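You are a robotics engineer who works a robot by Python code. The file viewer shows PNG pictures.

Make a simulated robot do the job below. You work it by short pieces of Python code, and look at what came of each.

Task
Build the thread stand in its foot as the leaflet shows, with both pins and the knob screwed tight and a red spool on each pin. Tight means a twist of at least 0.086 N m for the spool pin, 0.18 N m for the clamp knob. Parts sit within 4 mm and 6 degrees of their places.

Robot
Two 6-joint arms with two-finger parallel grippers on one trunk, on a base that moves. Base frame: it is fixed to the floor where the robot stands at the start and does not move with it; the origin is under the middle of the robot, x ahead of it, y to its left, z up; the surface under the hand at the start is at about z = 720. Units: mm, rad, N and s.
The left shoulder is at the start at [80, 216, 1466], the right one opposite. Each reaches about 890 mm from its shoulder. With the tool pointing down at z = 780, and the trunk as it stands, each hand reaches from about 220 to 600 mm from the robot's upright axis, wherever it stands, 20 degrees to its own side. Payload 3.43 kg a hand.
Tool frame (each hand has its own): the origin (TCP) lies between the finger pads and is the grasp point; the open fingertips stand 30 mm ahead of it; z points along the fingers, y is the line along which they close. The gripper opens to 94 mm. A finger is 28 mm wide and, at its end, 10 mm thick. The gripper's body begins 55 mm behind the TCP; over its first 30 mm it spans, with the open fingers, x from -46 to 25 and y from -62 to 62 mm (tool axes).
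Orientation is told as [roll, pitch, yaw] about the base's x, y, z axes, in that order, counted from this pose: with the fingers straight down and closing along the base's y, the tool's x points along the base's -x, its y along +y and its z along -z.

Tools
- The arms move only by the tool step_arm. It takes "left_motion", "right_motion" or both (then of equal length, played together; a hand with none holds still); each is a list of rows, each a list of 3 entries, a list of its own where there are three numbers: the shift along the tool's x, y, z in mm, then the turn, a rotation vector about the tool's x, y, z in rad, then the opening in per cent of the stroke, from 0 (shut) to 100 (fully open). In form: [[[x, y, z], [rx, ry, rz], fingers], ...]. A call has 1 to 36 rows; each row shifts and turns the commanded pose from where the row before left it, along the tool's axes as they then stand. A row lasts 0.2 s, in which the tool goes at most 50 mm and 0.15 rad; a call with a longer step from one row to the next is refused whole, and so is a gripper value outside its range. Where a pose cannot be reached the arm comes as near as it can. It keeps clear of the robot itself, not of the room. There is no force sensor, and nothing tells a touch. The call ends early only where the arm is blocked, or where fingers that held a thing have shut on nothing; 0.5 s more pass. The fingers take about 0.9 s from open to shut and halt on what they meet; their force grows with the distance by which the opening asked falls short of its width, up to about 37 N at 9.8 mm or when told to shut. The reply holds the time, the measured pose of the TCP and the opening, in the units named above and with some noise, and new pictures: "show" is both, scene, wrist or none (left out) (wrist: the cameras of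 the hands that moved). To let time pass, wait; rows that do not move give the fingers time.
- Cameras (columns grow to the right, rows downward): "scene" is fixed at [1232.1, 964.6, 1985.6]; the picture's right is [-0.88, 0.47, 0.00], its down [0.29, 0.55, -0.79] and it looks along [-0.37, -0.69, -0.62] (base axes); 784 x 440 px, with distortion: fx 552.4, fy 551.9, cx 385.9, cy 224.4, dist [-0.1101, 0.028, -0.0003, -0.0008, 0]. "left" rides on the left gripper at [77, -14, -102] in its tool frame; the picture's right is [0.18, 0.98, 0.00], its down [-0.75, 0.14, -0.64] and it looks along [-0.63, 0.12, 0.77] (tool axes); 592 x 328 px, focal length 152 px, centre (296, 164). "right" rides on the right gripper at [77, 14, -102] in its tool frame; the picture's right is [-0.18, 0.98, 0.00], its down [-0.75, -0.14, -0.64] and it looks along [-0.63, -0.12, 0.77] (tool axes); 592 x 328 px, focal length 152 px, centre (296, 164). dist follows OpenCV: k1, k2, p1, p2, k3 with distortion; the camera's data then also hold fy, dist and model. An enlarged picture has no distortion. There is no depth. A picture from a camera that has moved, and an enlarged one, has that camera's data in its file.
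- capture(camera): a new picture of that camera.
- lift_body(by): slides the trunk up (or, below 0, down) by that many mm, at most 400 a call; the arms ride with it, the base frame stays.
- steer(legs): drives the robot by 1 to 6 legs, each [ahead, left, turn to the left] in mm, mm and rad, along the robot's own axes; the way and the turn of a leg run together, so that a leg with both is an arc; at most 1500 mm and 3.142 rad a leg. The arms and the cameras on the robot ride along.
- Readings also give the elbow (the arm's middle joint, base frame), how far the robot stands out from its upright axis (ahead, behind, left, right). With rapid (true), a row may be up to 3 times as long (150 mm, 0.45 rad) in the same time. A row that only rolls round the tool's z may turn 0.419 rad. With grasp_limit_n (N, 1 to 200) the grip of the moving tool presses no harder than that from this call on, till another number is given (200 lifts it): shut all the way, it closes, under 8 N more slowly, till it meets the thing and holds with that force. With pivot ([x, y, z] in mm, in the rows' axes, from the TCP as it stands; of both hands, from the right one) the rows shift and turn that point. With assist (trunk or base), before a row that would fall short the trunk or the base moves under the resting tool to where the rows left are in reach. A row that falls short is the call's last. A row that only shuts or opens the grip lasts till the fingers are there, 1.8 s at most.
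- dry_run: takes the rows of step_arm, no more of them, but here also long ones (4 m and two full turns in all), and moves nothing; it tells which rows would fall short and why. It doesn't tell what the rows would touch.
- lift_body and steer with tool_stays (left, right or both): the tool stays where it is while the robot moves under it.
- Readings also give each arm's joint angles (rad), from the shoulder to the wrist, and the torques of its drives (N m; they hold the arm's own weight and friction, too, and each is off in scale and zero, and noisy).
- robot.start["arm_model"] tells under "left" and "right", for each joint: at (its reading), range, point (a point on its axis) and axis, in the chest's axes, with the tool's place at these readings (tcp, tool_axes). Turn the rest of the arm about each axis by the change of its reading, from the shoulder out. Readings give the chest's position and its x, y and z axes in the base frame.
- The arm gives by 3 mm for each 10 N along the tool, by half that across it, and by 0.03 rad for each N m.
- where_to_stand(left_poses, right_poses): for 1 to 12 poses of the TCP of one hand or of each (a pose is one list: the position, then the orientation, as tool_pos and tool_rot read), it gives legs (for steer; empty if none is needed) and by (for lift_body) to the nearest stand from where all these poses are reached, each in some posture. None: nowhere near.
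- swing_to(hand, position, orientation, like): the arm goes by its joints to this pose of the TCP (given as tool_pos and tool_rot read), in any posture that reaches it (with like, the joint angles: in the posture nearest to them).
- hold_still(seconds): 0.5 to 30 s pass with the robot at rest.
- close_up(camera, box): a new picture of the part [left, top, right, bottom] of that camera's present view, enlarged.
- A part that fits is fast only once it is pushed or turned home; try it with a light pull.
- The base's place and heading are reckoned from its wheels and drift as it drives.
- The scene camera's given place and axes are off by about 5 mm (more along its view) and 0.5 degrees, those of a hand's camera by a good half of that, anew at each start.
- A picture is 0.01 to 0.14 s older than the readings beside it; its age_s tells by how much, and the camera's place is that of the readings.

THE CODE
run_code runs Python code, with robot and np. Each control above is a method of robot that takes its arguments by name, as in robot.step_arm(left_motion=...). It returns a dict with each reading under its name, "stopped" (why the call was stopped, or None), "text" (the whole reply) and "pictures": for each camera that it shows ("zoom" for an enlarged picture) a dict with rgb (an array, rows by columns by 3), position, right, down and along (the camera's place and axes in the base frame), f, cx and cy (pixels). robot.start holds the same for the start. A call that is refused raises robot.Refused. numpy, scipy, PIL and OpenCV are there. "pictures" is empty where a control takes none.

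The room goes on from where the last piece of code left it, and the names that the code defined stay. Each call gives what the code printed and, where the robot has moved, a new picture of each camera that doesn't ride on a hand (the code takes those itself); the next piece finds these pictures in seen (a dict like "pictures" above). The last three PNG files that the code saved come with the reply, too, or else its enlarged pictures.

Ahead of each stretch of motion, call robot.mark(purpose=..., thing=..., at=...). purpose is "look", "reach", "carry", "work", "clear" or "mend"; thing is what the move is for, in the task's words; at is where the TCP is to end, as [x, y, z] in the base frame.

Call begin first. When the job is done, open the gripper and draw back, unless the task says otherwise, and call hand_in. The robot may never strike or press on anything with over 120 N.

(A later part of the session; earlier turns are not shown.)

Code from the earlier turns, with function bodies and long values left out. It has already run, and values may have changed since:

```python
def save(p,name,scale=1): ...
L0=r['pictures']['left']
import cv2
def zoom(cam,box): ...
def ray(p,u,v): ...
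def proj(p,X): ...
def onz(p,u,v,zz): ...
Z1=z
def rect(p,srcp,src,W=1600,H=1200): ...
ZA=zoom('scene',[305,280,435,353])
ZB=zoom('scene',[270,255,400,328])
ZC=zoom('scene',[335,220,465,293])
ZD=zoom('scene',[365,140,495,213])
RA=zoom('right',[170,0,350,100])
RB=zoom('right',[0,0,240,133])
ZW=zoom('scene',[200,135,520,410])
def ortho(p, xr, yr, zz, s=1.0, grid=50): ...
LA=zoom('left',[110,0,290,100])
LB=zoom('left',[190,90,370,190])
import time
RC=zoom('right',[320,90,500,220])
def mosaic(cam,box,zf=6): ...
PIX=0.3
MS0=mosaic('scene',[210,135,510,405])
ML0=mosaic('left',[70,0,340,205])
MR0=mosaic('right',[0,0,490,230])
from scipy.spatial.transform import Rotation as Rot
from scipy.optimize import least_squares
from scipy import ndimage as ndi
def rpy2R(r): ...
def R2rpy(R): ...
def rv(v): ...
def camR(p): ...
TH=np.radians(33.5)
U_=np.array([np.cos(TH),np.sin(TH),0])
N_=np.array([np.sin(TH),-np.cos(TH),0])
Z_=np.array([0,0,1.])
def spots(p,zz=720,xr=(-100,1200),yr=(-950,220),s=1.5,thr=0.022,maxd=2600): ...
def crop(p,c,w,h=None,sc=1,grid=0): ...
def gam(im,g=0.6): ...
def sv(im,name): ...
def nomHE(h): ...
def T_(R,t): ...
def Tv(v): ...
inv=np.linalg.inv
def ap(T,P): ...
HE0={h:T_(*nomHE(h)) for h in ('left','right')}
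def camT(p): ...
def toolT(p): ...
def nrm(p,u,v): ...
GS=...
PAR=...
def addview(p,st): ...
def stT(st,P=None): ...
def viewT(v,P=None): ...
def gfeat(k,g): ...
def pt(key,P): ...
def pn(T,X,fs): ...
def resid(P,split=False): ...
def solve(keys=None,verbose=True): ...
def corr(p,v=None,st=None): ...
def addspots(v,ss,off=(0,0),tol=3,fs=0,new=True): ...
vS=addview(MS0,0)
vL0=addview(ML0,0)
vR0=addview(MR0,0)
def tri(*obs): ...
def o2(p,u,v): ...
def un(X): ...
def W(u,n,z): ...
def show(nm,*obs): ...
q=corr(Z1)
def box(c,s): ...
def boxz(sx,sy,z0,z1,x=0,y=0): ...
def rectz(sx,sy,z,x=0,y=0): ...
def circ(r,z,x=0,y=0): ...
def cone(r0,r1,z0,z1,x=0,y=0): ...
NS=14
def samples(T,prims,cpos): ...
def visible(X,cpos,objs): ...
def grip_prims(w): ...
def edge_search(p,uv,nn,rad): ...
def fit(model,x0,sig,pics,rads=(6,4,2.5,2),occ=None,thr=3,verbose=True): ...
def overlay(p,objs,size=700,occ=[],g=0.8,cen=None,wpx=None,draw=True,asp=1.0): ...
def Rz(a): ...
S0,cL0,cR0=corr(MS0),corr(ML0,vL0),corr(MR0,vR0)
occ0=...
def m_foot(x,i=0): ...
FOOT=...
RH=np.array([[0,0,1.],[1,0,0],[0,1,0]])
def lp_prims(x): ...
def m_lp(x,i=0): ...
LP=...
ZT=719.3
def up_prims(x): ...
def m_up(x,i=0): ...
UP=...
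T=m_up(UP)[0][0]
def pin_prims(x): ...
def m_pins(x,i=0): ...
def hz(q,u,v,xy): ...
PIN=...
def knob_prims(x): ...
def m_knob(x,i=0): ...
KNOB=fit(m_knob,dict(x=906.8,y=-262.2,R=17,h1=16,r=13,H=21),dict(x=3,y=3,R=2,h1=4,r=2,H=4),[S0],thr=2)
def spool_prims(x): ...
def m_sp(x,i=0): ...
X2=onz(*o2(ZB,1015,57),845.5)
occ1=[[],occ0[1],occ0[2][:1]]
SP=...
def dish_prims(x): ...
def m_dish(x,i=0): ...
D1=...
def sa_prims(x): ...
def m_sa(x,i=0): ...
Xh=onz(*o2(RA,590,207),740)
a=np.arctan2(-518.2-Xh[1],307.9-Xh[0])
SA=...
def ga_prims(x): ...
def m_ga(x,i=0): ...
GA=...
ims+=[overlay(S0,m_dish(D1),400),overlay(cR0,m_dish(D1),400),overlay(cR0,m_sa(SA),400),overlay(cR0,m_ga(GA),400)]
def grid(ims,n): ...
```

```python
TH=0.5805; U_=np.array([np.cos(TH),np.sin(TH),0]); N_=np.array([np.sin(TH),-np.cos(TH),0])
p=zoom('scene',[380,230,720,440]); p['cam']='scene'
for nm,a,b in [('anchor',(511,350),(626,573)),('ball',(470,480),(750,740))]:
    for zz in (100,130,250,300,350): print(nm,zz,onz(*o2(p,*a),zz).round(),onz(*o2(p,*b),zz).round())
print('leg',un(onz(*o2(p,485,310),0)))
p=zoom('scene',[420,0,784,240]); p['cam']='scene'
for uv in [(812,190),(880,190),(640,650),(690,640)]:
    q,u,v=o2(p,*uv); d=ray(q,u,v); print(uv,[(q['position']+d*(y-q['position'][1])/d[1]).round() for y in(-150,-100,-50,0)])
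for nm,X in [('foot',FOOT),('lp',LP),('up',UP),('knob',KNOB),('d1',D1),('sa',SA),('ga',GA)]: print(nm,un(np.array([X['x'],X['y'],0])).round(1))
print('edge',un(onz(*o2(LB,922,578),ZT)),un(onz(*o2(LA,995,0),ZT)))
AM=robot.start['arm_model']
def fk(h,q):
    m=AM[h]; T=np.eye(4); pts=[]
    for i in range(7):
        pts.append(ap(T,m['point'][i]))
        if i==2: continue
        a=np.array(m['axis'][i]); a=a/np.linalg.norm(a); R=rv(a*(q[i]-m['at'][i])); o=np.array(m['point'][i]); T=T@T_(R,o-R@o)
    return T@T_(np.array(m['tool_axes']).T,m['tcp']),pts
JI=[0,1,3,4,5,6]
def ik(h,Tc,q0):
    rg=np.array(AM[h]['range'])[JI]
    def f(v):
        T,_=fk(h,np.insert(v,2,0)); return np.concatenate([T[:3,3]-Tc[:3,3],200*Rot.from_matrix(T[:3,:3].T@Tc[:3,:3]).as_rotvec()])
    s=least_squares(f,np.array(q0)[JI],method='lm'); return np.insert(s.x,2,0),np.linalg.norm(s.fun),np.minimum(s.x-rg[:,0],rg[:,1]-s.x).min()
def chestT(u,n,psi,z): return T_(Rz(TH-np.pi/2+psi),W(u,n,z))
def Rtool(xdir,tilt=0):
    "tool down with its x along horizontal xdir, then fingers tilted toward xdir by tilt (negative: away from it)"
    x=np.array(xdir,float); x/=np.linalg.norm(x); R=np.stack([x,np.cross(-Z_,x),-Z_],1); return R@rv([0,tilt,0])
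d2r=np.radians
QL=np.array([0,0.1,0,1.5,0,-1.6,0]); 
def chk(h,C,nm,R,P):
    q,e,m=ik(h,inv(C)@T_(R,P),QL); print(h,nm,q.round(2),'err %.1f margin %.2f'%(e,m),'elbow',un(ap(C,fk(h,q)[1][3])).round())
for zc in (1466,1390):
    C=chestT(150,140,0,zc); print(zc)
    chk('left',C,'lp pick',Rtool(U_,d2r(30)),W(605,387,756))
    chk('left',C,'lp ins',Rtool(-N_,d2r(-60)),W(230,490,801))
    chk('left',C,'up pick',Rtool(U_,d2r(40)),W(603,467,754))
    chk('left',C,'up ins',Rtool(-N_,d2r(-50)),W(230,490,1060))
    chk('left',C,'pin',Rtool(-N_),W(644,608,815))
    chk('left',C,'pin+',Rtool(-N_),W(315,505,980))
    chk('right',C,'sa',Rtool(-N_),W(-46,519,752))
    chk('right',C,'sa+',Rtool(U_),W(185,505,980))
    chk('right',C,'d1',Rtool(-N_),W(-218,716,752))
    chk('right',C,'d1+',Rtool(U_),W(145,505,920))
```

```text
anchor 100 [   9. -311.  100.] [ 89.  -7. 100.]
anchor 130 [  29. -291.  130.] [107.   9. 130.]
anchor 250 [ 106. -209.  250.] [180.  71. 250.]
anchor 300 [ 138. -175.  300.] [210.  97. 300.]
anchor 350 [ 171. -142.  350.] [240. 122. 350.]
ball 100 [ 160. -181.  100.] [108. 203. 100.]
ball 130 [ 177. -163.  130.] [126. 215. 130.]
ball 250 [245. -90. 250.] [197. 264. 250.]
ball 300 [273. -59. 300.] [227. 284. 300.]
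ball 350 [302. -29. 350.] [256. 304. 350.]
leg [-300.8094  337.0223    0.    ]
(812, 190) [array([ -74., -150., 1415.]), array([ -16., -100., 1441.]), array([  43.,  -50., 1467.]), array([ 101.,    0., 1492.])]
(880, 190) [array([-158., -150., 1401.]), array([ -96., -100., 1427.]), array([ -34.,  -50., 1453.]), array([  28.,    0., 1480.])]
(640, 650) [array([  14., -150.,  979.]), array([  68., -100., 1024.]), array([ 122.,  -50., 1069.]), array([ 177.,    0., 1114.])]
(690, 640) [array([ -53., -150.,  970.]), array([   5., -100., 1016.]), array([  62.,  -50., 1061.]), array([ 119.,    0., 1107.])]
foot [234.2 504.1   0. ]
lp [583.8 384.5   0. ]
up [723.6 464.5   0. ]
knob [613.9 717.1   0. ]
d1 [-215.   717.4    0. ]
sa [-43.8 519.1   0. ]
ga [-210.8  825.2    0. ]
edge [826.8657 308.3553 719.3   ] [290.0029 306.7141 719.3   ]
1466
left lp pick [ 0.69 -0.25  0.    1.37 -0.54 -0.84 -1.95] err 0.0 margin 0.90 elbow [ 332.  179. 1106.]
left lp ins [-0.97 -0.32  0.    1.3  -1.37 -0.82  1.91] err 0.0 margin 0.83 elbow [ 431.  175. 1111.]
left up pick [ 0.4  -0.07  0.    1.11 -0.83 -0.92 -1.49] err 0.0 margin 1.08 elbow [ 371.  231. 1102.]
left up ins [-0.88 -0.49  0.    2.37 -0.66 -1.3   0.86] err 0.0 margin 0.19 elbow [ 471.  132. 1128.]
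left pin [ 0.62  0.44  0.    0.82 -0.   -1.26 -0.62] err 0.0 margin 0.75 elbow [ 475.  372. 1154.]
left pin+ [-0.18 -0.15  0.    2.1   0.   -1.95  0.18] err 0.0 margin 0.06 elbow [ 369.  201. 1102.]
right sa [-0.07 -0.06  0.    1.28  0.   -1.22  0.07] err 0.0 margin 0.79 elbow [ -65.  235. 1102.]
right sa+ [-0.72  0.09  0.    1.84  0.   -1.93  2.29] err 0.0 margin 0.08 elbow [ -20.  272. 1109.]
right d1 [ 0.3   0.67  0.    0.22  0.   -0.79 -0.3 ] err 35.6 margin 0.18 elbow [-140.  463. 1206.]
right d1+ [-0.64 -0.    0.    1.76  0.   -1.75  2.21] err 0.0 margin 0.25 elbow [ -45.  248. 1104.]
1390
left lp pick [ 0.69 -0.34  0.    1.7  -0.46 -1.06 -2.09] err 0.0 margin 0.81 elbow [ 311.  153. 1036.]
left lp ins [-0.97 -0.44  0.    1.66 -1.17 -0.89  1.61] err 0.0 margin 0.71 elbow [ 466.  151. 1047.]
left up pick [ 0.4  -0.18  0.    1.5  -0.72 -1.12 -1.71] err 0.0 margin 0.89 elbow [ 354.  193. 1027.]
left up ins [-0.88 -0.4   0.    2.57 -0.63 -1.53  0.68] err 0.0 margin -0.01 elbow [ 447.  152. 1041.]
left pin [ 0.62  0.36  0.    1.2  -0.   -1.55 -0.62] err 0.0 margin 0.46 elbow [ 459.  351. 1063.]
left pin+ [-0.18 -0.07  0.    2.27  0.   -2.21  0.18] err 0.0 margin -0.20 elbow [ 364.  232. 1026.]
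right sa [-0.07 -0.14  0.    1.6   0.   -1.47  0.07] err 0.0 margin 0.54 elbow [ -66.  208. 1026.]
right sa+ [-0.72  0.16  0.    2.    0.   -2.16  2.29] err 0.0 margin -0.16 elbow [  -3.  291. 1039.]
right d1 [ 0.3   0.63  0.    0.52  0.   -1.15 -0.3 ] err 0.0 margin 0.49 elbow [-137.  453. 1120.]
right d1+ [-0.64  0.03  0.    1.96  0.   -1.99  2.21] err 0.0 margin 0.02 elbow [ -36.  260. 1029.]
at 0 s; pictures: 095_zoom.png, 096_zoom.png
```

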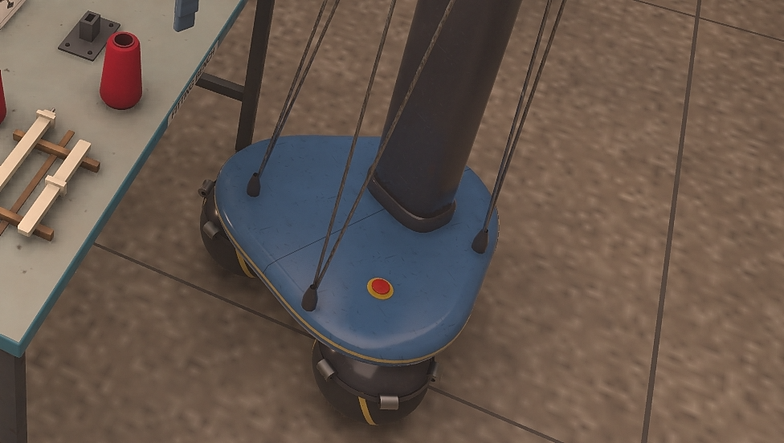

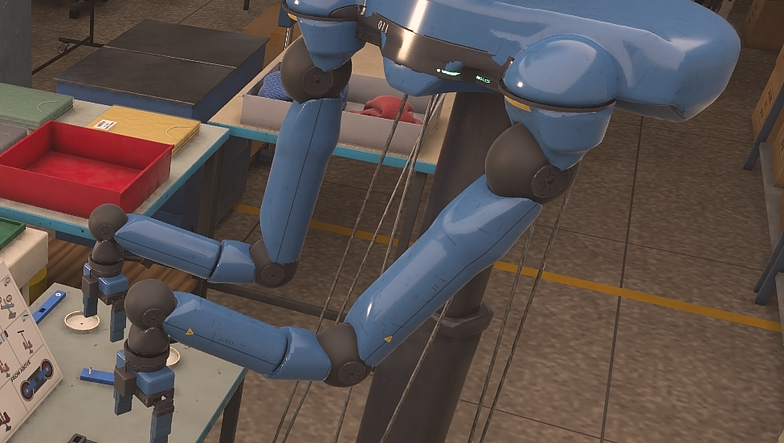

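```python
LAST=dict(robot.start); LOG=[]
def rec(r,pr=True):
    LAST.update({k:v for k,v in r.items() if k!='pictures'}); LOG.append({k:v for k,v in r.items() if k!='pictures'})
    if pr: print(r['text'])
    return r
robot.mark(purpose='reach',thing='lower post',at=[717,10,756])
r=rec(robot.steer(legs=[[169,98,-0.816]]))
print(un(np.array(r['chest position'])))
MS1=mosaic('scene',[210,135,510,405]); ML1=mosaic('left',[0,0,592,230]); MR1=mosaic('right',[0,0,592,230])
print(toolT(ML1),toolT(MR1))
save(ML1,'a.png',0.4); save(MR1,'b.png',0.4)
```

```text
time_s: 2.7
left_tool_pos: [546.3, -372.0, 1055.2]
left_tool_rot: [-0.002, 0.0, -0.83]
left_gripper_width: 94.2
left_joint angles: [-0.445, 0.469, 0.0, 1.536, 0.0, -2.005, 0.445]
left_joint torques: [0.19, 16.12, 0.56, 7.8, -0.01, 0.02, 0.0]
left_elbow: [460.3, -83.1, 1159.9]
right_tool_pos: [109.8, -515.1, 952.7]
right_tool_rot: [0.001, -0.001, -0.832]
right_gripper_width: 94.0
right_joint angles: [0.653, -0.054, 0.0, 1.916, 0.0, -1.862, -0.653]
right_joint torques: [0.24, 7.77, 0.14, 7.13, 0.01, 0.01, 0.03]
right_elbow: [82.2, -201.8, 1100.6]
trunk travel left (down, up): [-798.0, 42.0]
robot x, y, heading: [187.1, 18.6, -0.832]
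stands out: [583.0, 396.0, 345.0, 479.0]
chest position: [186.0, 20.8, 1466.8]
chest axes: [[0.6741, -0.7387, 0.0006], [0.7387, 0.6741, 0.0], [-0.0004, 0.0005, 1.0]]
[ 166.9387   84.6175 1466.8   ]
[[  -0.6755    0.7373   -0.0001  545.9494]
 [   0.7373    0.6755    0.0006 -372.2008]
 [   0.0005    0.0003   -1.     1053.7691]
 [   0.        0.        0.        1.    ]] [[  -0.6749    0.7379   -0.0002  108.8195]
 [   0.7379    0.6749   -0.0011 -514.9862]
 [  -0.0007   -0.0009   -1.      953.9675]
 [   0.        0.        0.        1.    ]]
at 3 s; pictures: scene, a.png, b.png
```

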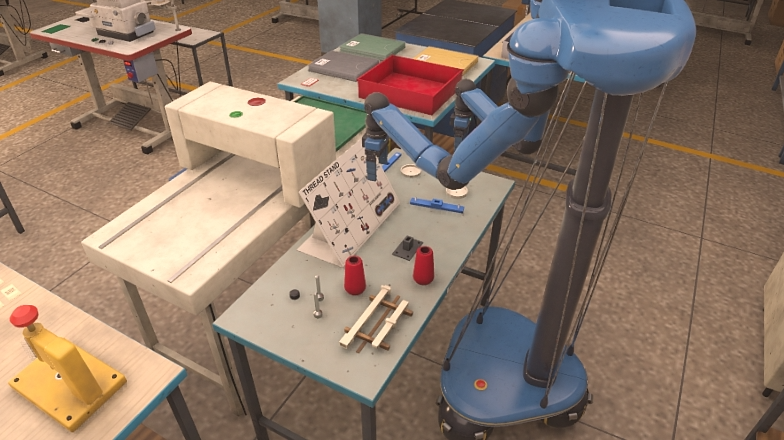

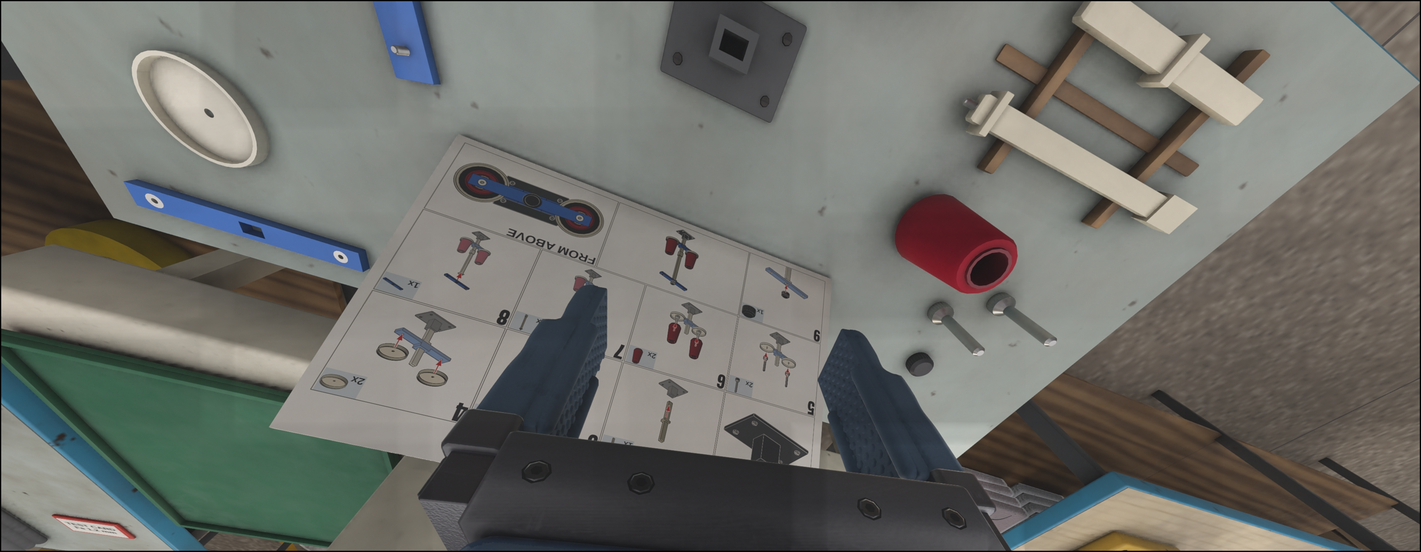

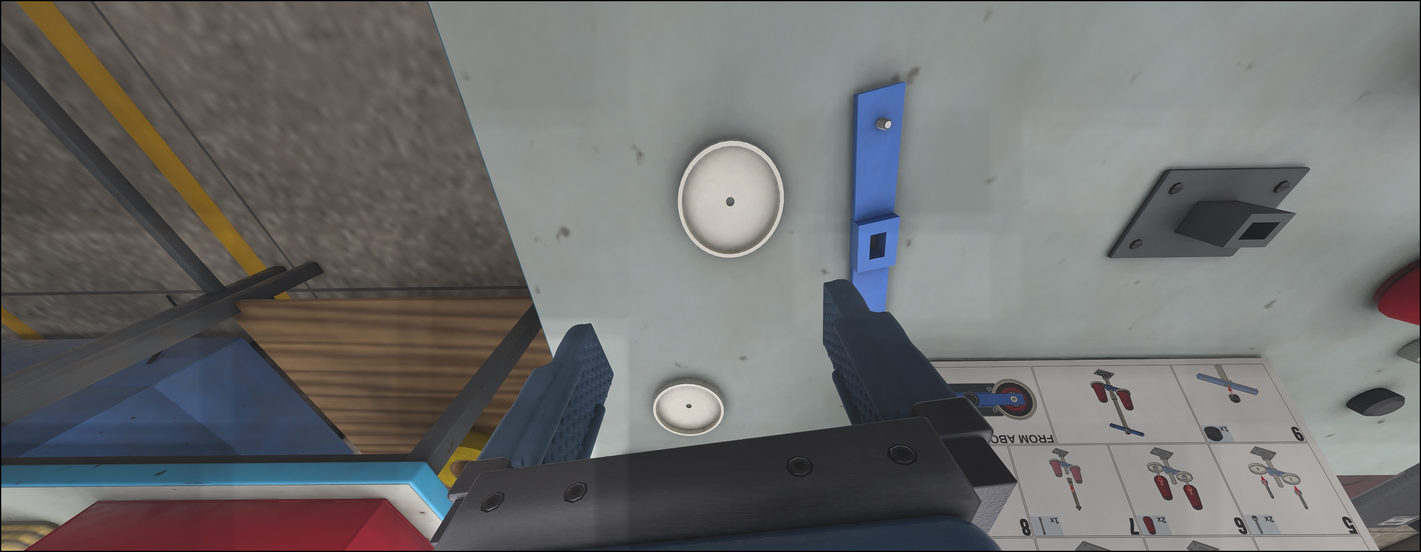

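```python
SV=np.array([.4,.4,.4,.0006,.0006,.0006])
def readT(h,r=None): r=r or LAST; return T_(rpy2R(r[h+'_tool_rot']),r[h+'_tool_pos'])
def avgT(Ts): return T_(Rot.from_matrix([T[:3,:3] for T in Ts]).mean().as_matrix(),np.mean([T[:3,3] for T in Ts],0))
vL0['T']=avgT([toolT(ML0),readT('left',robot.start)])@HE0['left']; vR0['T']=avgT([toolT(MR0),readT('right',robot.start)])@HE0['right']
GS[0]=(0,vL0['T']@inv(HE0['left']),GS[0][2]); GS[1]=(0,vR0['T']@inv(HE0['right']),GS[1][2])
ST=1
vL1=addview(ML1,1); vR1=addview(MR1,1)
vL1['T']=avgT([toolT(ML1),readT('left')])@HE0['left']; vR1['T']=avgT([toolT(MR1),readT('right')])@HE0['right']
def findoff(ss,mx=25):
    Pm=np.array([PAR[k] for k in PAR if k.startswith('P')]); d=(ss[:,None,:2]-Pm[None]).reshape(-1,2); d=d[np.linalg.norm(d,axis=1)<mx]
    c=(np.linalg.norm(d[:,None]-d[None],axis=2)<3); i=c.sum(1).argmax(); return d[c[i]].mean(0),c[i].sum(),d
zt=PAR['zt'][0]
S1=corr(MS1); s1=spots(S1,zt,thr=0.016)
have=np.array([PAR[o[0]] for o in vS['obs']]); s1n=np.array([q for q in s1 if np.linalg.norm(have-q[:2],axis=1).min()>8]); addspots(vS,s1n,fs=S1['fs']); print(len(s1),len(vS['obs']))
for p,v in((ML1,vL1),(MR1,vR1)):
    q=corr(p,v); ss=spots(q,zt,thr=0.016); off,n,d=findoff(ss); print(len(ss),off,n); print(d.round(1).tolist())
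    print(addspots(v,ss,off,4,q['fs'],new=False))
t=time.time(); solve(); print(time.time()-t)
```

```text
40 40
19 [ -2.3609 -11.1329] 6
[[-6.0, -12.2], [-5.9, -10.9], [-2.8, -12.1], [-4.6, -11.2], [-2.8, -11.1], [-1.0, -11.5], [-2.5, -10.3], [9.2, -14.4], [0.5, 24.4], [-0.3, -10.5], [-5.0, -5.7], [-4.7, -5.2], [-8.7, -2.6]]
8
28 [-4.7919 -4.0411] 6
[[-2.9, -10.2], [-3.7, -9.8], [-4.9, -5.4], [-4.9, -5.0], [-5.2, -4.1], [-3.5, -3.8], [5.2, -0.3], [-4.3, -3.0], [-6.0, -2.9], [-9.4, -2.0], [-8.8, -1.5], [-7.5, 0.3], [-7.7, 0.7]]
6
scene [ 3.6934 -0.7154 -1.813  -0.0017  0.0017  0.0042 -0.0019] +- [1.2359 1.2586 5.2403 0.0007 0.0006 0.0008 0.0027]
left [-4.1883 -1.2756 -1.1659  0.0014 -0.0042 -0.0004 -0.0026] +- [0.1328 0.4734 0.7258 0.0011 0.001  0.0007 0.0016]
right [ 0.6885  1.3416 -2.8023  0.002  -0.0017  0.     -0.0027] +- [0.1279 0.4784 0.7581 0.0013 0.0011 0.0007 0.0023]
zt [718.5643] +- [0.8594]
g [ 24.0432  21.2795  38.8206 -63.1591  13.4103  30.1468] +- [0.2995 0.1259 0.2232 0.7275 0.1538 0.6639]
st1 [ 4.2198  4.4357  0.1934  0.     -0.0002  0.0123] +- [0.6221 0.6944 0.2949 0.0005 0.0005 0.0012]
{'pri': 0.49, 'st': 0.34, 'gleft': 0.69, 'gright': 0.48, 'gs': 0.77, 'o0': 0.24, 'p1': 0.33, 'o1': 0.22, 'p2': 0.4, 'o2': 0.28, 'p3': 0.43, 'o3': 0.38, 'p4': 0.18, 'o4': 0.33}
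1.0304319858551025
at 3 s; pictures: none, as the robot has not moved
```

```python
def rematch(p,v,tol=2.5):
    v['obs']=[o for o in v['obs'] if not o[0].startswith('P')]
    q=corr(p,v); ss=spots(q,PAR['zt'][0],thr=0.016); return addspots(v,ss,(0,0),tol,q['fs'],new=False)
PV=[(ML0,vL0),(MR0,vR0),(ML1,vL1),(MR1,vR1)]
print([rematch(p,v) for p,v in PV])
# leaflet plane
LO=W(425,657,722); LV=W(425,803,981)-LO; LH=np.linalg.norm(LV); LV/=LH; LU=-U_; LS=2.0
def leafpt(j,i): return LO+LU*(np.asarray(j)/LS)[...,None]+LV*(LH-np.asarray(i)/LS)[...,None]
def leafim(q):
    i,j=np.mgrid[0:int(LH*LS),0:int(420*LS)]; X=leafpt(j,i); uv=proj(q,X).astype(np.float32)
    im=cv2.remap(q['rgb'],uv[...,0],uv[...,1],cv2.INTER_CUBIC); im[(X-q['position'])@q['along']<0]=0
    return cv2.GaussianBlur(im.astype(np.float32).mean(2),(0,0),1.2)
S0=corr(MS0); LREF=leafim(S0); m=np.zeros(LREF.shape,np.uint8); m[35:-45,35:-35]=1
LF=cv2.goodFeaturesToTrack(LREF,36,0.02,55,mask=m,blockSize=11)[:,0].round().astype(int)
for k,(j,i) in enumerate(LF):
    PAR['L%d'%k]=leafpt(j,i); uv=proj(S0,leafpt(j,i)); vS['obs'].append(('L%d'%k,nrm(MS0,*uv),0.0001))
def leafmatch(p,v,R=14):
    v['obs']=[o for o in v['obs'] if not o[0].startswith('L')]
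    q=corr(p,v); im=leafim(q); n=0; h=18
    for k,(j,i) in enumerate(LF):
        if 'L%d'%k not in PAR: continue
        a=im[i-h-R:i+h+R+1,j-h-R:j+h+R+1]
        if a.min()<1: continue
        c=cv2.matchTemplate(a,LREF[i-h:i+h+1,j-h:j+h+1],cv2.TM_CCOEFF_NORMED); y,x=np.unravel_index(c.argmax(),c.shape)
        if c.max()<0.9 or min(x,y)==0 or max(x,y)==2*R: continue
        dy=0.5*(c[y-1,x]-c[y+1,x])/(c[y-1,x]-2*c[y,x]+c[y+1,x]); dx=0.5*(c[y,x-1]-c[y,x+1])/(c[y,x-1]-2*c[y,x]+c[y,x+1])
        X=leafpt(j+x+dx-R,i+y+dy-R); v['obs'].append(('L%d'%k,nrm(p,*proj(q,X)),np.hypot(0.0004,0.1/((X-q['position'])@q['along'])))); n+=1
    return n
print([leafmatch(p,v) for p,v in PV])
seenk={o[0] for p,v in PV for o in v['obs']}
for k in list(PAR):
    if k.startswith('L') and k not in seenk: del PAR[k]; vS['obs']=[o for o in vS['obs'] if o[0]!=k]
solve()
ks=[k for k in range(len(LF)) if 'L%d'%k in PAR]
A=np.array([[1,LF[k][0]/LS,LH-LF[k][1]/LS] for k in ks]); B=np.array([PAR['L%d'%k] for k in ks]); sol=np.linalg.lstsq(A,B,rcond=None)[0]; print((A@sol-B).std(0)); LO,LU,LV=sol; print(sol)
```

```text
[11, 15, 11, 12]
[4, 0, 23, 1]
scene [ 3.5309 -0.7044 -2.647  -0.0017  0.0017  0.0047 -0.0026] +- [1.1262 0.9367 5.0936 0.0005 0.0006 0.0006 0.0026]
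left [-4.1643 -1.4967 -1.099   0.0008 -0.0043  0.0007 -0.0031] +- [0.1206 0.4732 0.6889 0.0008 0.0009 0.0007 0.0012]
right [ 0.7227  1.1666 -2.7803  0.0018 -0.0022 -0.0001 -0.0024] +- [0.1131 0.4778 0.7175 0.0011 0.001  0.0007 0.0019]
zt [717.2603] +- [0.8882]
g [ 24.0928  21.3035  38.8636 -62.9838  13.4215  30.3172] +- [0.2693 0.1227 0.2175 0.738  0.1544 0.6814]
st1 [ 3.2921  3.926  -0.0873 -0.0002 -0.0006  0.0119] +- [0.6331 0.8183 0.2622 0.0005 0.0005 0.0007]
{'pri': 0.52, 'st': 0.52, 'gleft': 0.81, 'gright': 0.55, 'gs': 0.72, 'o0': 0.24, 'p1': 1.04, 'o1': 0.31, 'p2': 1.7, 'o2': 0.34, 'p3': 1.56, 'o3': 0.24, 'p4': 0.46, 'o4': 0.38}
[0.0494 0.0848 0.0955]
[[ 717.92   -312.0239  725.7671]
 [  -0.8356   -0.5478   -0.0002]
 [   0.2636   -0.4216    0.8615]]
at 3 s; pictures: none, as the robot has not moved
```

```python
for k in('v1','v2','v3','v4'): print(k,PAR[k])
def wtool(v): return viewT(v)@inv(HE0[v['cam']]@Tv(PAR[v['cam']]))
def refit_all():
    global FOOT,LP,UP,PIN,KNOB,SP,D1,D2,SA,GA,ZT,pics,occ
    ZT=PAR['zt'][0]
    pics=[corr(MS1)]+[corr(p,v) for p,v in PV[:4]]
    spo=[(T_(np.eye(3),[SP['x'+k],SP['y'+k],ZT]),[cone(38,28,0,128)]) for k in '12']
    occg=[[(wtool(vL1),grip_prims(94))]]+[[(wtool(v),grip_prims(94))] for p,v in PV[:4]]; occ=[o+spo for o in occg]
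    FOOT=fit(m_foot,FOOT,dict(x=2,y=2,a=.05,sx=2,sy=2,zp=2,zt=2,hx=2,hy=2,px=3,py=3),pics,occ=occ)
    LP=fit(m_lp,LP,dict(x=2,y=2,z=2,a=.05,w=2,t=2,l0=3,l1=3,cw=2,ct=2,cl=2,ch=1,cs=1),pics,occ=occ)
    UP=fit(m_up,UP,dict(x=2,y=2,z=1,a=.05,sw=2,st=2,sl=3,c0=5,c1=5,te=5,se=5),pics,occ=occ,rads=(4,3,2))
    PIN=fit(m_pins,PIN,dict(x1=3,y1=3,x2=3,y2=3,R=2,h1=4,h2=4,r=1,H=5,r2=1),[pics[0],pics[3]])
    KNOB=fit(m_knob,KNOB,dict(x=3,y=3,R=2,h1=4,r=2,H=4),[pics[0],pics[3]],thr=2)
    SP=fit(m_sp,dict(SP,h1=121,r=25),dict(x1=3,y1=3,x2=3,y2=3,R=2,r=2,h0=5,h1=4,H=4,ro=2,ri=2,rb=3),pics,occ=occg)
    D1=fit(m_dish,dict(D1,R=42.5,Ri=39.5,H=13),dict(x=2,y=2,R=2,Ri=2,H=3,rh=1,zf=2),pics,occ=occ,thr=6,rads=(4,3,2))
    D2=fit(m_dish,D2,dict(x=2,y=2,R=2,Ri=2,H=3,rh=1,zf=2),[pics[0],pics[4]],thr=6,rads=(4,3,2))
    SA=fit(m_sa,SA,dict(x=3,y=3,a=.05,L=5,w=2,t=2,hl=3,hh=4,hx=1,hy=1,sh=2,d=3),pics,occ=occ)
    GA=fit(m_ga,GA,dict(x=3,y=3,a=.05,L=5,w=2,t=2,hx=1,hy=1,re=1,d=3),pics,occ=occ)
X=onz(corr(MR1,vR1),730/0.4,201.5/0.4,720); D2=dict(D1,x=X[0],y=X[1],R=42.5,Ri=39.5,H=13); print(un(X))
refit_all()
```

```text
v1 [-0.4654 -0.6364 -0.4342  0.0005 -0.0005 -0.0002]
v2 [-1.4163 -0.7159 -0.4916  0.0002 -0.0001 -0.    ]
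v3 [-1.282  -0.4549 -0.1267 -0.0007  0.0003  0.0007]
v4 [-0.0003  0.2398  0.2372 -0.0001 -0.0004 -0.0002]
[-169.9634  488.0701  720.    ]
x=471.55(0.02)  y=-294.58(0.02)  a=0.5808(0.0012)  sx=32.51(0.06)  sy=24.69(0.05)  zp=722.79(0.06)  zt=763.25(0.04)  hx=20.43(0.08)  hy=12.46(0.08)  px=109.18(0.10)  py=69.29(0.11)
   n, inliers: [(226, 226), (206, 146), (23, 17), (186, 140), (223, 207)]
x=698.78(0.04)  y=-1.87(0.04)  z=738.95(0.06)  a=0.5802(0.0004)  w=19.92(0.06)  t=12.08(0.14)  l0=100.02(0.08)  l1=100.11(0.10)  cw=31.58(0.05)  ct=23.40(0.13)  cl=9.48(0.10)  ch=2.63(0.09)  cs=1.65(0.06)
   n, inliers: [(290, 248), (297, 253), (171, 155), (229, 210), (0, 0)]
x=859.81(0.05)  y=7.98(0.05)  z=738.92(0.05)  a=0.5805(0.0001)  sw=26.66(0.06)  st=18.87(0.15)  sl=36.01(0.10)  c0=252.53(0.10)  c1=260.18(0.08)  te=271.71(0.08)  se=282.59(0.10)
   n, inliers: [(443, 410), (471, 432), (13, 13), (509, 429), (0, 0)]
x1=872.16(0.04)  y1=-152.39(0.04)  x2=839.72(0.05)  y2=-217.89(0.04)  R=13.17(0.04)  h1=14.81(0.10)  h2=22.77(0.11)  r=5.83(0.03)  H=100.15(0.06)  r2=3.46(0.05)
   n, inliers: [(437, 412), (468, 411)]
x=906.48(0.06)  y=-264.21(0.06)  R=16.19(0.05)  h1=15.62(0.11)  r=12.02(0.07)  H=19.90(0.11)
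   n, inliers: [(168, 158), (171, 164)]
x1=502.63(0.03)  y1=-137.34(0.03)  x2=720.91(0.04)  y2=-202.33(0.03)  R=35.64(0.06)  r=25.93(0.05)  h0=11.12(0.17)  h1=121.42(0.12)  H=128.05(0.04)  ro=17.32(0.03)  ri=14.67(0.03)  rb=29.13(0.06)
   n, inliers: [(397, 373), (222, 184), (193, 155), (159, 149), (29, 23)]
x=212.50(0.02)  y=-719.03(0.05)  R=43.03(0.02)  Ri=39.92(0.03)  H=13.12(0.06)  rh=3.46(0.03)  zf=3.14(0.07)
   n, inliers: [(176, 171), (0, 0), (191, 191), (181, 181), (186, 171)]
x=125.70(0.03)  y=-501.38(0.04)  R=43.07(0.04)  Ri=39.96(0.05)  H=12.90(0.13)  rh=3.49(0.05)  zf=2.97(0.15)
   n, inliers: [(153, 152), (189, 186)]
x=246.80(0.02)  y=-459.37(0.02)  a=-0.7855(0.0004)  L=209.79(0.06)  w=31.99(0.05)  t=11.61(0.12)  hl=40.16(0.05)  hh=23.98(0.07)  hx=20.71(0.07)  hy=12.72(0.08)  sh=28.02(0.08)  d=85.12(0.03)
   n, inliers: [(437, 408), (0, 0), (299, 280), (113, 103), (334, 301)]
x=275.28(0.02)  y=-807.45(0.07)  a=0.5810(0.0004)  L=210.30(0.08)  w=23.94(0.09)  t=12.39(0.06)  hx=20.66(0.08)  hy=12.48(0.14)  re=7.00(0.03)  d=85.12(0.03)
   n, inliers: [(200, 196), (0, 0), (374, 371), (368, 363), (0, 0)]
at 3 s; pictures: none, as the robot has not moved
```

```python
from scipy.spatial.transform import Slerp
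def dT(A,B):
    "difference B-A: (u,n,z) mm and rotation about (u,n,z)"
    return np.concatenate([un(B[:3,3]-A[:3,3]),un(Rot.from_matrix(B[:3,:3]@A[:3,:3].T).as_rotvec())])
CUR={'left':wtool(vL1),'right':wtool(vR1)}; OPEN={'left':100.,'right':100.}
def traj(T0,wps,sig=0.16):
    "wps: list of (T,speed); poses each 0.2 s"
    Ts=[T0]+[w[0] for w in wps]; tt=[0]
    for A,(B,v) in zip(Ts,wps):
        d=dT(A,B); tt.append(tt[-1]+max(np.linalg.norm(d[:3])/v,np.linalg.norm(d[3:])/0.68,0.02))
    pad=1.5*sig; n=int(np.ceil((tt[-1]+2*pad)/0.2)); t=np.linspace(-pad,tt[-1]+pad,n*20+1); tc=np.clip(t,0,tt[-1])
    P=np.stack([np.interp(tc,tt,[T[k,3] for T in Ts]) for k in range(3)],1); Q=Slerp(tt,Rot.from_matrix([T[:3,:3] for T in Ts]))(tc).as_quat()
    for i in range(1,len(Q)):
        if Q[i]@Q[i-1]<0: Q[i]*=-1
    k=max(1,int(pad/(t[1]-t[0]))); ker=np.hanning(2*k+3)[1:-1]; ker/=ker.sum()
    P=ndi.convolve1d(P,ker,axis=0,mode='nearest'); Q=ndi.convolve1d(Q,ker,axis=0,mode='nearest')
    return [T_(Rot.from_quat(Q[i]).as_matrix(),P[i]) for i in range(20,len(t),20)]
def torows(T0,Ts,ops):
    rows=[]
    for A,B,o in zip([T0]+Ts,Ts,ops):
        D=inv(A)@B; rows.append([D[:3,3].tolist(),Rot.from_matrix(D[:3,:3]).as_rotvec().tolist(),float(o)])
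    return rows
def chestW(): return stT(ST)@T_(np.array(LAST['chest axes']).T,LAST['chest position'])
def check(h,Ts,dz=0,pr=True):
    C=chestW(); C[2,3]+=dz; q=np.array(LAST[h+'_joint angles']); out=[]
    for T in Ts:
        q2,e,m=ik(h,inv(C)@T,q); pts=fk(h,q2)[1]; out.append((e,m,np.abs(q2-q).max(),q2[3],ap(C,pts[3])[2],abs(q2[5]))); q=q2
    o=np.array(out)
    if pr: print(h,len(Ts),'rows: err %.1f margin %.2f maxstep %.2f minelbow %.2f elbowz %.0f min|q6| %.2f'%(o[:,0].max(),o[:,1].min(),o[:,2].max(),o[:,3].min(),o[:,4].min(),o[:,5].min()),'end',q.round(2))
    return o[:,0].max()<1 and o[:,1].min()>-0.01
def brief(h):
    d=dT(CUR[h],stT(ST)@readT(h))
    print(h,'t',LAST['time_s'],'at',un(CUR[h][:3,3]).round(1),'read-cmd',d[:3].round(1),d[3:].round(3),'w',LAST[h+'_gripper_width'],'q',LAST[h+'_joint angles'],'tau',LAST[h+'_joint torques'],'zc',LAST['chest position'][2])
def play(plans,ops=None,pr=True,**kw):
    "plans: {hand:[poses]}; ops: {hand: list or number}"
    ops=ops or {}; n=max(len(v) for v in plans.values()); full={}
    for h,Ts in plans.items():
        Ts=Ts+[Ts[-1]]*(n-len(Ts)); o=ops.get(h,OPEN[h]); o=[o]*n if np.isscalar(o) else list(o)+[o[-1]]*(n-len(o)); full[h]=(Ts,o)
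    for a in range(0,n,36):
        r=robot.step_arm(**{h+'_motion':torows(CUR[h],Ts[a:a+36],o[a:a+36]) for h,(Ts,o) in full.items()},**kw); rec(r,False)
        for h,(Ts,o) in full.items(): CUR[h]=Ts[a:a+36][-1]; OPEN[h]=o[a:a+36][-1]
        if r['stopped']: print('STOPPED',r['text']); raise RuntimeError(r['stopped'])
        extra=[l for l in r['text'].split('\n') if l.split(':')[0] not in robot.start]
        if extra: print(extra)
    if pr:
        for h in plans: brief(h)
    return r
def go(h,wps,op=None,force=False,**kw):
    Ts=traj(CUR[h],wps)
    if not check(h,Ts,pr=False) and not force: check(h,Ts); raise RuntimeError('ik')
    return play({h:Ts},{h:op} if op is not None else None,**kw)
def grip(h,op,**kw): return play({h:[CUR[h]]},{h:op},**kw)
def mark(purpose,thing,T): robot.mark(purpose=purpose,thing=thing,at=[float(round(a,1)) for a in (inv(stT(ST))@T)[:3,3]])
def sh(T,u=0,n=0,z=0): return T_(np.eye(3),W(u,n,z))@T
def tsh(T,x=0,y=0,z=0): return T@T_(np.eye(3),[x,y,z])
def pc(mm): return 100*mm/94
TLP=m_lp(LP)[0][0]
G_LP=tsh(T_(Rtool(TLP[:3,2],d2r(30)),ap(TLP,[0,0,32.5])),z=-18); print(un(G_LP[:3,3]))
pre=tsh(G_LP,z=-55)
wps=[(sh(tsh(pre,z=-40),u=-25,n=10,z=75),220),(pre,150)]
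Ts=traj(CUR['left'],wps); check('left',Ts); print(np.array([un(ap(T,[0,0,30])) for T in Ts]).round())
print(robot.dry_run(left_motion=torows(CUR['left'],Ts,[55]*len(Ts)))['text'])
```

```text
[606.7898 384.812  754.5346]
left 20 rows: err 0.0 margin -0.07 maxstep 0.17 minelbow 1.45 elbowz 1103 min|q6| 1.17 end [ 0.14 -0.16  0.    1.45 -0.54 -1.17 -1.7 ]
[[ 259.  607. 1023.]
 [ 274.  596. 1016.]
 [ 295.  579. 1006.]
 [ 317.  563.  995.]
 [ 339.  546.  985.]
 [ 360.  530.  975.]
 [ 382.  514.  964.]
 [ 404.  498.  954.]
 [ 426.  482.  944.]
 [ 448.  466.  934.]
 [ 469.  451.  924.]
 [ 491.  436.  913.]
 [ 512.  421.  903.]
 [ 534.  406.  893.]
 [ 551.  395.  877.]
 [ 563.  392.  851.]
 [ 575.  389.  824.]
 [ 586.  387.  797.]
 [ 593.  385.  779.]
 [ 594.  385.  776.]]
left hand would fall short: row 2, 3, 4, 5, 6 (row 2: joint 5 at its end (1 is at the shoulder); short by 10.0 mm and 0.052 rad; another posture of the arm reaches the last pose; with assist the robot looks for a place from which the rows are in reach)
at 3 s; pictures: scene
```

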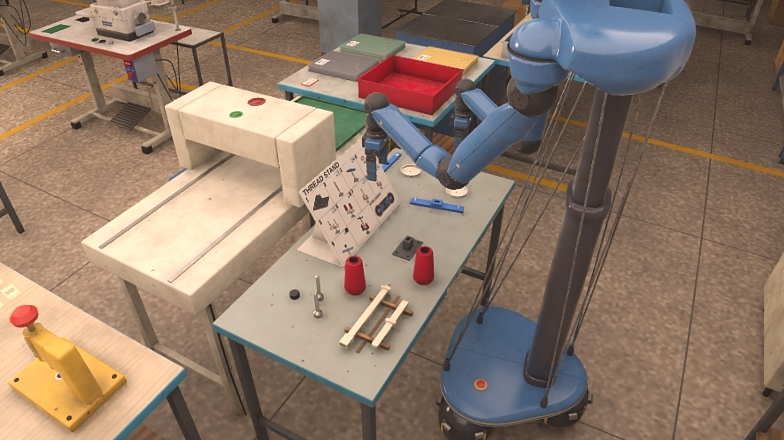

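```python
def sdf(X,objs):
    out=np.full(len(X),1e9)
    for T,prims in objs:
        x=ap(inv(T),X)
        for k,o,h in prims:
            if k=='box': q=np.abs(x-o)-np.abs(h)
            elif k=='cone':
                r0,r1,z0,z1=h; y=x-o; q=np.stack([np.hypot(y[:,0],y[:,1])-(r0+(r1-r0)*np.clip((y[:,2]-z0)/(z1-z0),0,1)),np.abs(y[:,2]-(z0+z1)/2)-abs(z1-z0)/2],1)
            else: continue
            out=np.minimum(out,np.linalg.norm(np.maximum(q,0),axis=1)+np.minimum(q.max(1),0))
    return out
def surf(prims,st=6):
    P=[]
    for k,o,h in prims:
        if k=='box':
            g=np.stack(np.meshgrid(*[np.linspace(-a,a,max(2,int(2*abs(a)/st)+1)) for a in h]),-1).reshape(-1,3); P.append(o+g[(np.abs(np.abs(g)-np.abs(h))<1e-6).any(1)])
        elif k=='cone':
            r0,r1,z0,z1=h
            for s in np.linspace(0,1,max(2,int(abs(z1-z0)/st))):
                a=np.linspace(0,6.283,24); r=r0+(r1-r0)*s; P.append(o+np.stack([r*np.cos(a),r*np.sin(a),0*a+z0+(z1-z0)*s],1))
    return np.vstack(P)
def hand_pts(h,w):
    pr=[box([0,0,-90],[50,96,70]),box([0,0,-58],[36,w+32,22]),box([-35,0,-85],[22,42,45]),cone(42,45,-250,-120),box(HE0[h][:3,3]+[-8,0,-8],[40,40,30])]
    for s in(-1,1): pr+=[box([0,s*(w/2+5),15],[28,10,30.6]),box([0,s*(w/2+7.5),-20],[30,15,60])]
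    return surf(pr)
RT=np.stack([U_,-N_,Z_],1)
OBS={'table':[(T_(RT,W(235,590,ZT-20)),[box([0,0,0],[1185,566,40])])],
 'leaflet':[(T_(np.stack([LU/np.linalg.norm(LU),LV/np.linalg.norm(LV),np.cross(LU,LV)],1),LO+210*LU+147*LV),[box([0,0,0],[425,305,8])])],
 'foot':m_foot(FOOT),'lp':m_lp(LP),'up':m_up(UP),'pin1':m_pins(PIN)[:1],'pin2':m_pins(PIN)[1:],'knob':m_knob(KNOB),'sp1':m_sp(SP)[:1],'sp2':m_sp(SP)[1:],'sa':m_sa(SA),'ga':m_ga(GA),
 'd1':[(m_dish(D1)[0][0],[cone(43,43,0,13)])],'d2':[(m_dish(D2)[0][0],[cone(43,43,0,13)])],
 'rack':[(T_(RT,W(u,424,ZT)),[boxz(12,150,0,14)]) for u in(508,657)]}
def clear(h,Ts,w=None,held=None,skip=()):
    w=OPEN[h]*.94 if w is None else w; P=hand_pts(h,w); X=np.vstack([ap(T,P) for T in Ts]); oh='left' if h=='right' else 'right'
    O=dict(OBS); O['other']=[(CUR[oh],grip_prims(OPEN[oh]*.94)+[box(HE0[oh][:3,3],[40,40,40])])]
    print(h,'hand',{k:(round(float(d.min())),int(d.argmin()//len(P))) for k in O if k not in skip for d in [sdf(X,O[k])] if d.min()<60})
    if held:
        P=ap(held[0],surf(held[1])); X=np.vstack([ap(T,P) for T in Ts])
        print('  held',{k:(round(float(d.min())),int(d.argmin()//len(P))) for k in O if k not in skip for d in [sdf(X,O[k])] if d.min()<60})
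def lerp(A,B,s): return T_(Slerp([0,1],Rot.from_matrix([A[:3,:3],B[:3,:3]]))(s).as_matrix(),A[:3,3]*(1-s)+B[:3,3]*s)
def wrot(T,v,piv=None):
    piv=T[:3,3] if piv is None else np.asarray(piv); R=rv(v); return T_(R,piv-R@piv)@T
w1=sh(wrot(lerp(CUR['left'],wps[0][0],0.3),np.cross(-Z_,N_)*0.12),z=-8)
wps=[(w1,220)]+wps
Ts=traj(CUR['left'],wps); ok=check('left',Ts); clear('left',Ts,70); clear('left',[pre,lerp(pre,G_LP,.5),G_LP],48)
dr=robot.dry_run(left_motion=torows(CUR['left'],Ts,[55]*len(Ts)))['text']; print(dr)
if 'short' not in dr:
    mark('reach','lower post',G_LP)
    play({'left':Ts},{'left':pc(48)})
```

```text
left 20 rows: err 0.0 margin 0.00 maxstep 0.17 minelbow 1.45 elbowz 1103 min|q6| 1.17 end [ 0.14 -0.16  0.    1.45 -0.54 -1.17 -1.7 ]
left hand {'table': (52, 19), 'lp': (27, 19), 'up': (35, 19)}
left hand {'table': (4, 2), 'lp': (9, 2), 'up': (31, 2), 'rack': (17, 2)}
every row is in reach
["left joints allow a turn about the tool's z of: [1.222, -4.712]"]
left t 7.0 at [579.3 384.8 802.2] read-cmd [ 3.  -1.2  0.2] [-0.002  0.002  0.001] w 48.6 q [0.148, -0.168, 0.0, 1.463, -0.543, -1.173, -1.703] tau [-0.22, 5.01, 0.58, 7.31, -0.52, -0.01, 0.05] zc 1466.5
at 7 s; pictures: scene
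```

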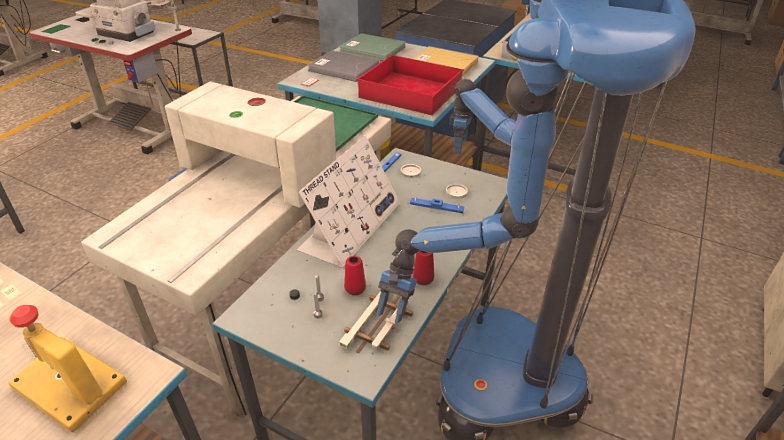

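```python
K6=['tx','ty','tz','rx','ry','rz']
def D6(x,c,pre=''): 
    R=rv([x[pre+k] for k in K6[3:]]); return T_(R,c-R@c+np.array([x[pre+k] for k in K6[:3]]))
def Z6(pre=''): return {pre+k:0. for k in K6}
def S6(a,b,pre=''): return {pre+k:(a if k[0]=='t' else b) for k in K6}
def HE(h): return HE0[h]@Tv(PAR[h])
def setpose(p,Ttool):
    T=Ttool@HE(p['cam']); q=dict(p); q.update(position=T[:3,3],right=T[:3,0],down=T[:3,1],along=T[:3,2],tool=Ttool,f=p['f0']*(1+PAR[p['cam']][6])); return q
SHOTS=[]
def shot(h,box=(0,0,592,230)):
    p=mosaic(h,list(box)); p['f0']=p['f']; p['read']=avgT([toolT(p),readT(h)]); p['st']=ST; p['w']=LAST[h+'_gripper_width']; p['q']=LAST[h+'_joint angles']; p['zc']=LAST['chest position'][2]
    SHOTS.append(p); return setpose(p,stT(ST)@p['read'])
def hocc(p): return [(p['tool'],grip_prims(p['w']))]
def locate(p,objs,rads=(24,14,8,4,2.5),occ=[],sg=(2,.003),verbose=True):
    c=p['tool'][:3,3]
    x=fit(lambda x,i:[(D6(x,c)@T,pr) for T,pr in objs],Z6(),S6(*sg),[p],rads=rads,occ=[hocc(p)+occ],verbose=verbose)
    q=setpose(p,inv(D6(x,c))@p['tool']); print(p['cam'],'seen-read',dT(stT(p['st'])@p['read'],q['tool']).round(4),'seen-cmd',dT(CUR[p['cam']],q['tool']).round(4)); return q
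def scene(X,half=(60,34)):
    q=corr(MS0); xy=nrm(q,*proj(q,X)); r2=xy@xy; uv=xy*(1-0.1101*r2+0.028*r2*r2)*552.2+[385.9,224.4]
    return corr(mosaic('scene',[uv[0]-half[0],uv[1]-half[1],uv[0]+half[0],uv[1]+half[1]]))
p=shot('left'); p=locate(p,OBS['lp']+OBS['up']+OBS['pin1']+OBS['pin2']+OBS['knob'])
sv(overlay(p,OBS['lp']+OBS['up'],1600,hocc(p),asp=.55),'a.png'); PLP=p
```

```text
tx=0.63(0.04)  ty=1.23(0.03)  tz=-0.45(0.06)  rx=0.0005(0.0002)  ry=-0.0049(0.0003)  rz=-0.0014(0.0001)
   n, inliers: [(948, 646)]
left seen-read [-1.1943  0.6844  0.4504  0.0023 -0.0043  0.0014] seen-cmd [ 1.8778  0.1511  0.4239  0.0001 -0.0016  0.0037]
at 7 s; pictures: a.png
```

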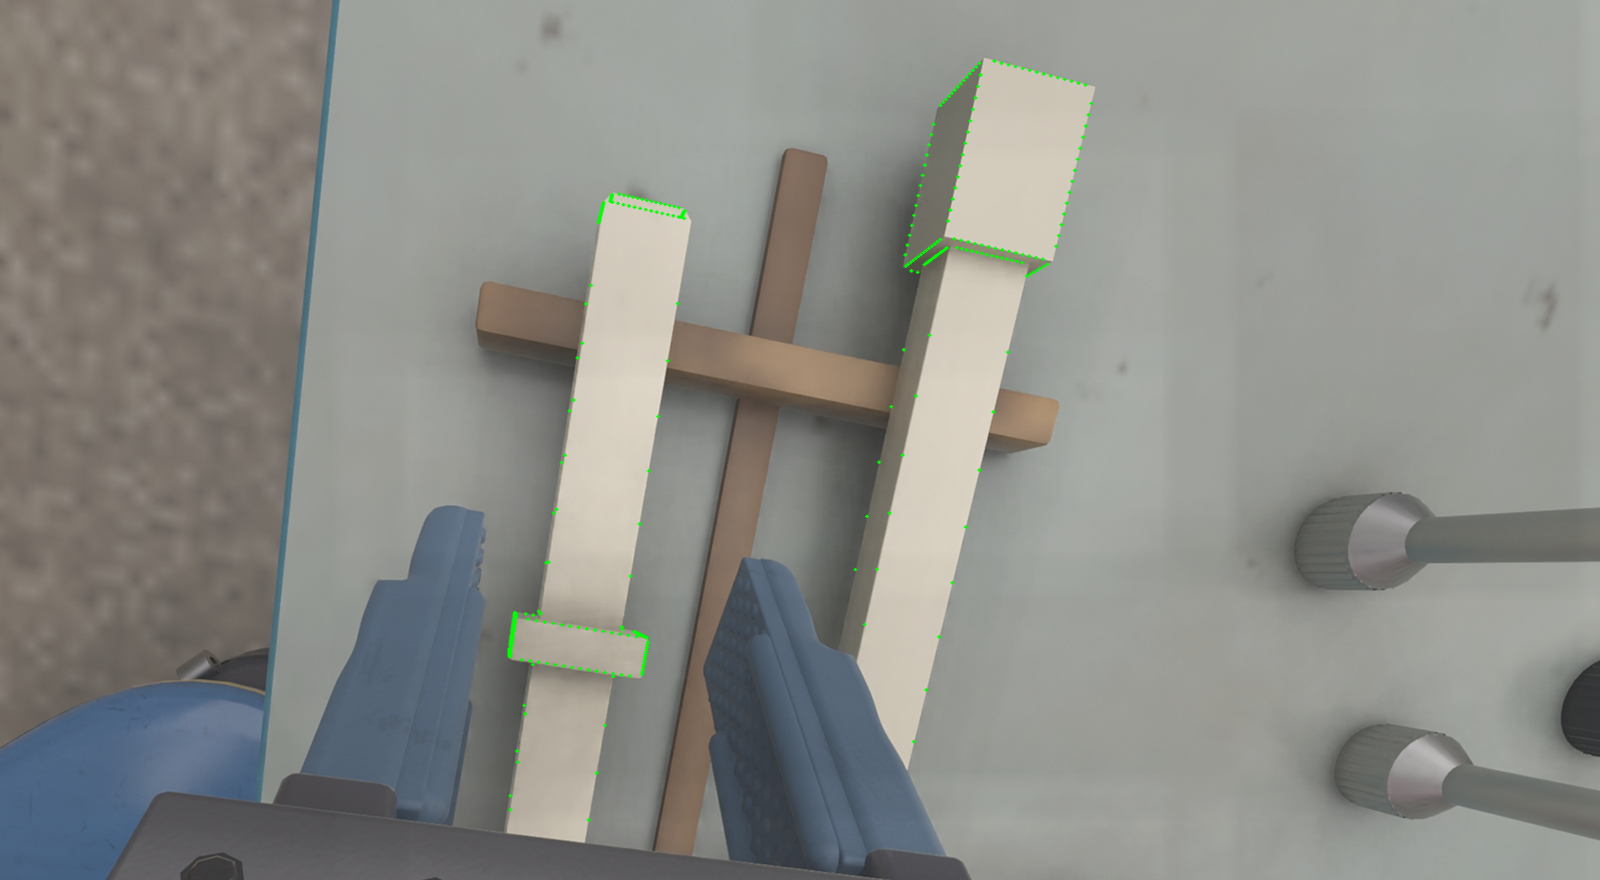

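```python
def raw(p): return next(s for s in SHOTS if s['rgb'] is p['rgb'])
def addshot(p):
    s=raw(p); v=addview(s,s['st']); v['T']=s['read']@HE0[s['cam']]
    D=inv(stT(s['st'])@v['T'])@p['tool']@HE0[s['cam']]; PAR['v%d'%v['id']]=np.concatenate([D[:3,3],Rot.from_matrix(D[:3,:3]).as_rotvec()])
    print('spots',rematch(s,v),'leaf',leafmatch(s,v)); PV.append((s,v)); return v
CUR['left']=PLP['tool']
go('left',[(G_LP,100)])
grip('left',0)
p=shot('left',(100,0,500,215)); p=locate(p,OBS['up']+OBS['pin1'],rads=(14,8,4,2.5))
def inhand(prims,Tin,pics_,rads=(24,14,8,4,2.5),occ=[],sg=(2,.02),tool=None):
    tool=pics_[0]['tool'] if tool is None else tool; c=tool[:3,3]
    x=fit(lambda x,i:[(D6(x,c)@tool@Tin,prims)],Z6(),S6(*sg),pics_,rads=rads,occ=[hocc(pics_[0])+occ+(hocc(q) if 'tool' in q else []) for q in pics_])
    Tn=inv(tool)@D6(x,c)@tool@Tin; D=inv(Tin)@Tn; print('in-hand change (part axes)',D[:3,3].round(2),Rot.from_matrix(D[:3,:3]).as_rotvec()); return Tn
# lower post frame: z up when standing, origin at collar centre, x = wide direction
TLPs=TLP@T_(rv([np.pi,0,0]),[0,0,0]); LPP=lp_prims(LP)
H_LP=inhand(LPP,inv(p['tool'])@TLPs,[p],rads=(14,8,4,2.5)); print(H_LP)
sv(overlay(p,[(p['tool']@H_LP,LPP)]+OBS['up'],1400,hocc(p),asp=.6),'a.png'); PLP2=p
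```

```text
["left joints allow a turn about the tool's z of: [1.222, -4.712]"]
left t 8.5 at [606.8 384.8 754.5] read-cmd [-0.   0.8  1.9] [-0.004  0.003 -0.004] w 48.6 q [0.236, -0.08, 0.0, 1.211, -0.583, -0.984, -1.689] tau [0.63, 5.25, 0.41, 5.44, -0.34, -0.17, 0.04] zc 1465.4
["left joints allow a turn about the tool's z of: [1.222, -4.712]"]
left t 9.3 at [606.8 384.8 754.5] read-cmd [0.4 2.  0.5] [-0.003 -0.001 -0.006] w 23.3 q [0.239, -0.079, 0.0, 1.208, -0.579, -0.983, -1.693] tau [0.4, 6.71, 0.56, 6.48, -0.5, 0.11, 0.04] zc 1465.6
tx=0.78(0.09)  ty=-1.00(0.05)  tz=0.49(0.14)  rx=0.0002(0.0005)  ry=-0.0022(0.0008)  rz=-0.0004(0.0004)
   n, inliers: [(221, 178)]
left seen-read [-0.1002 -1.2631 -0.4926  0.0011 -0.0019  0.0004] seen-cmd [ 0.2773  0.0453 -0.4942 -0.0021 -0.0024 -0.005 ]
tx=0.37(0.17)  ty=0.45(0.20)  tz=-0.30(0.46)  rx=-0.0322(0.0096)  ry=-0.0287(0.0104)  rz=-0.0059(0.0019)
   n, inliers: [(55, 46)]
in-hand change (part axes) [-0.33  0.44 -0.65] [-0.0063  0.0059  0.0427]
[[ -0.0193  -0.492   -0.8704 -27.7869]
 [ -0.9992   0.0406  -0.0008   0.3685]
 [  0.0357   0.8697  -0.4923   1.9609]
 [  0.       0.       0.       1.    ]]
at 9 s; pictures: scene, a.png
```

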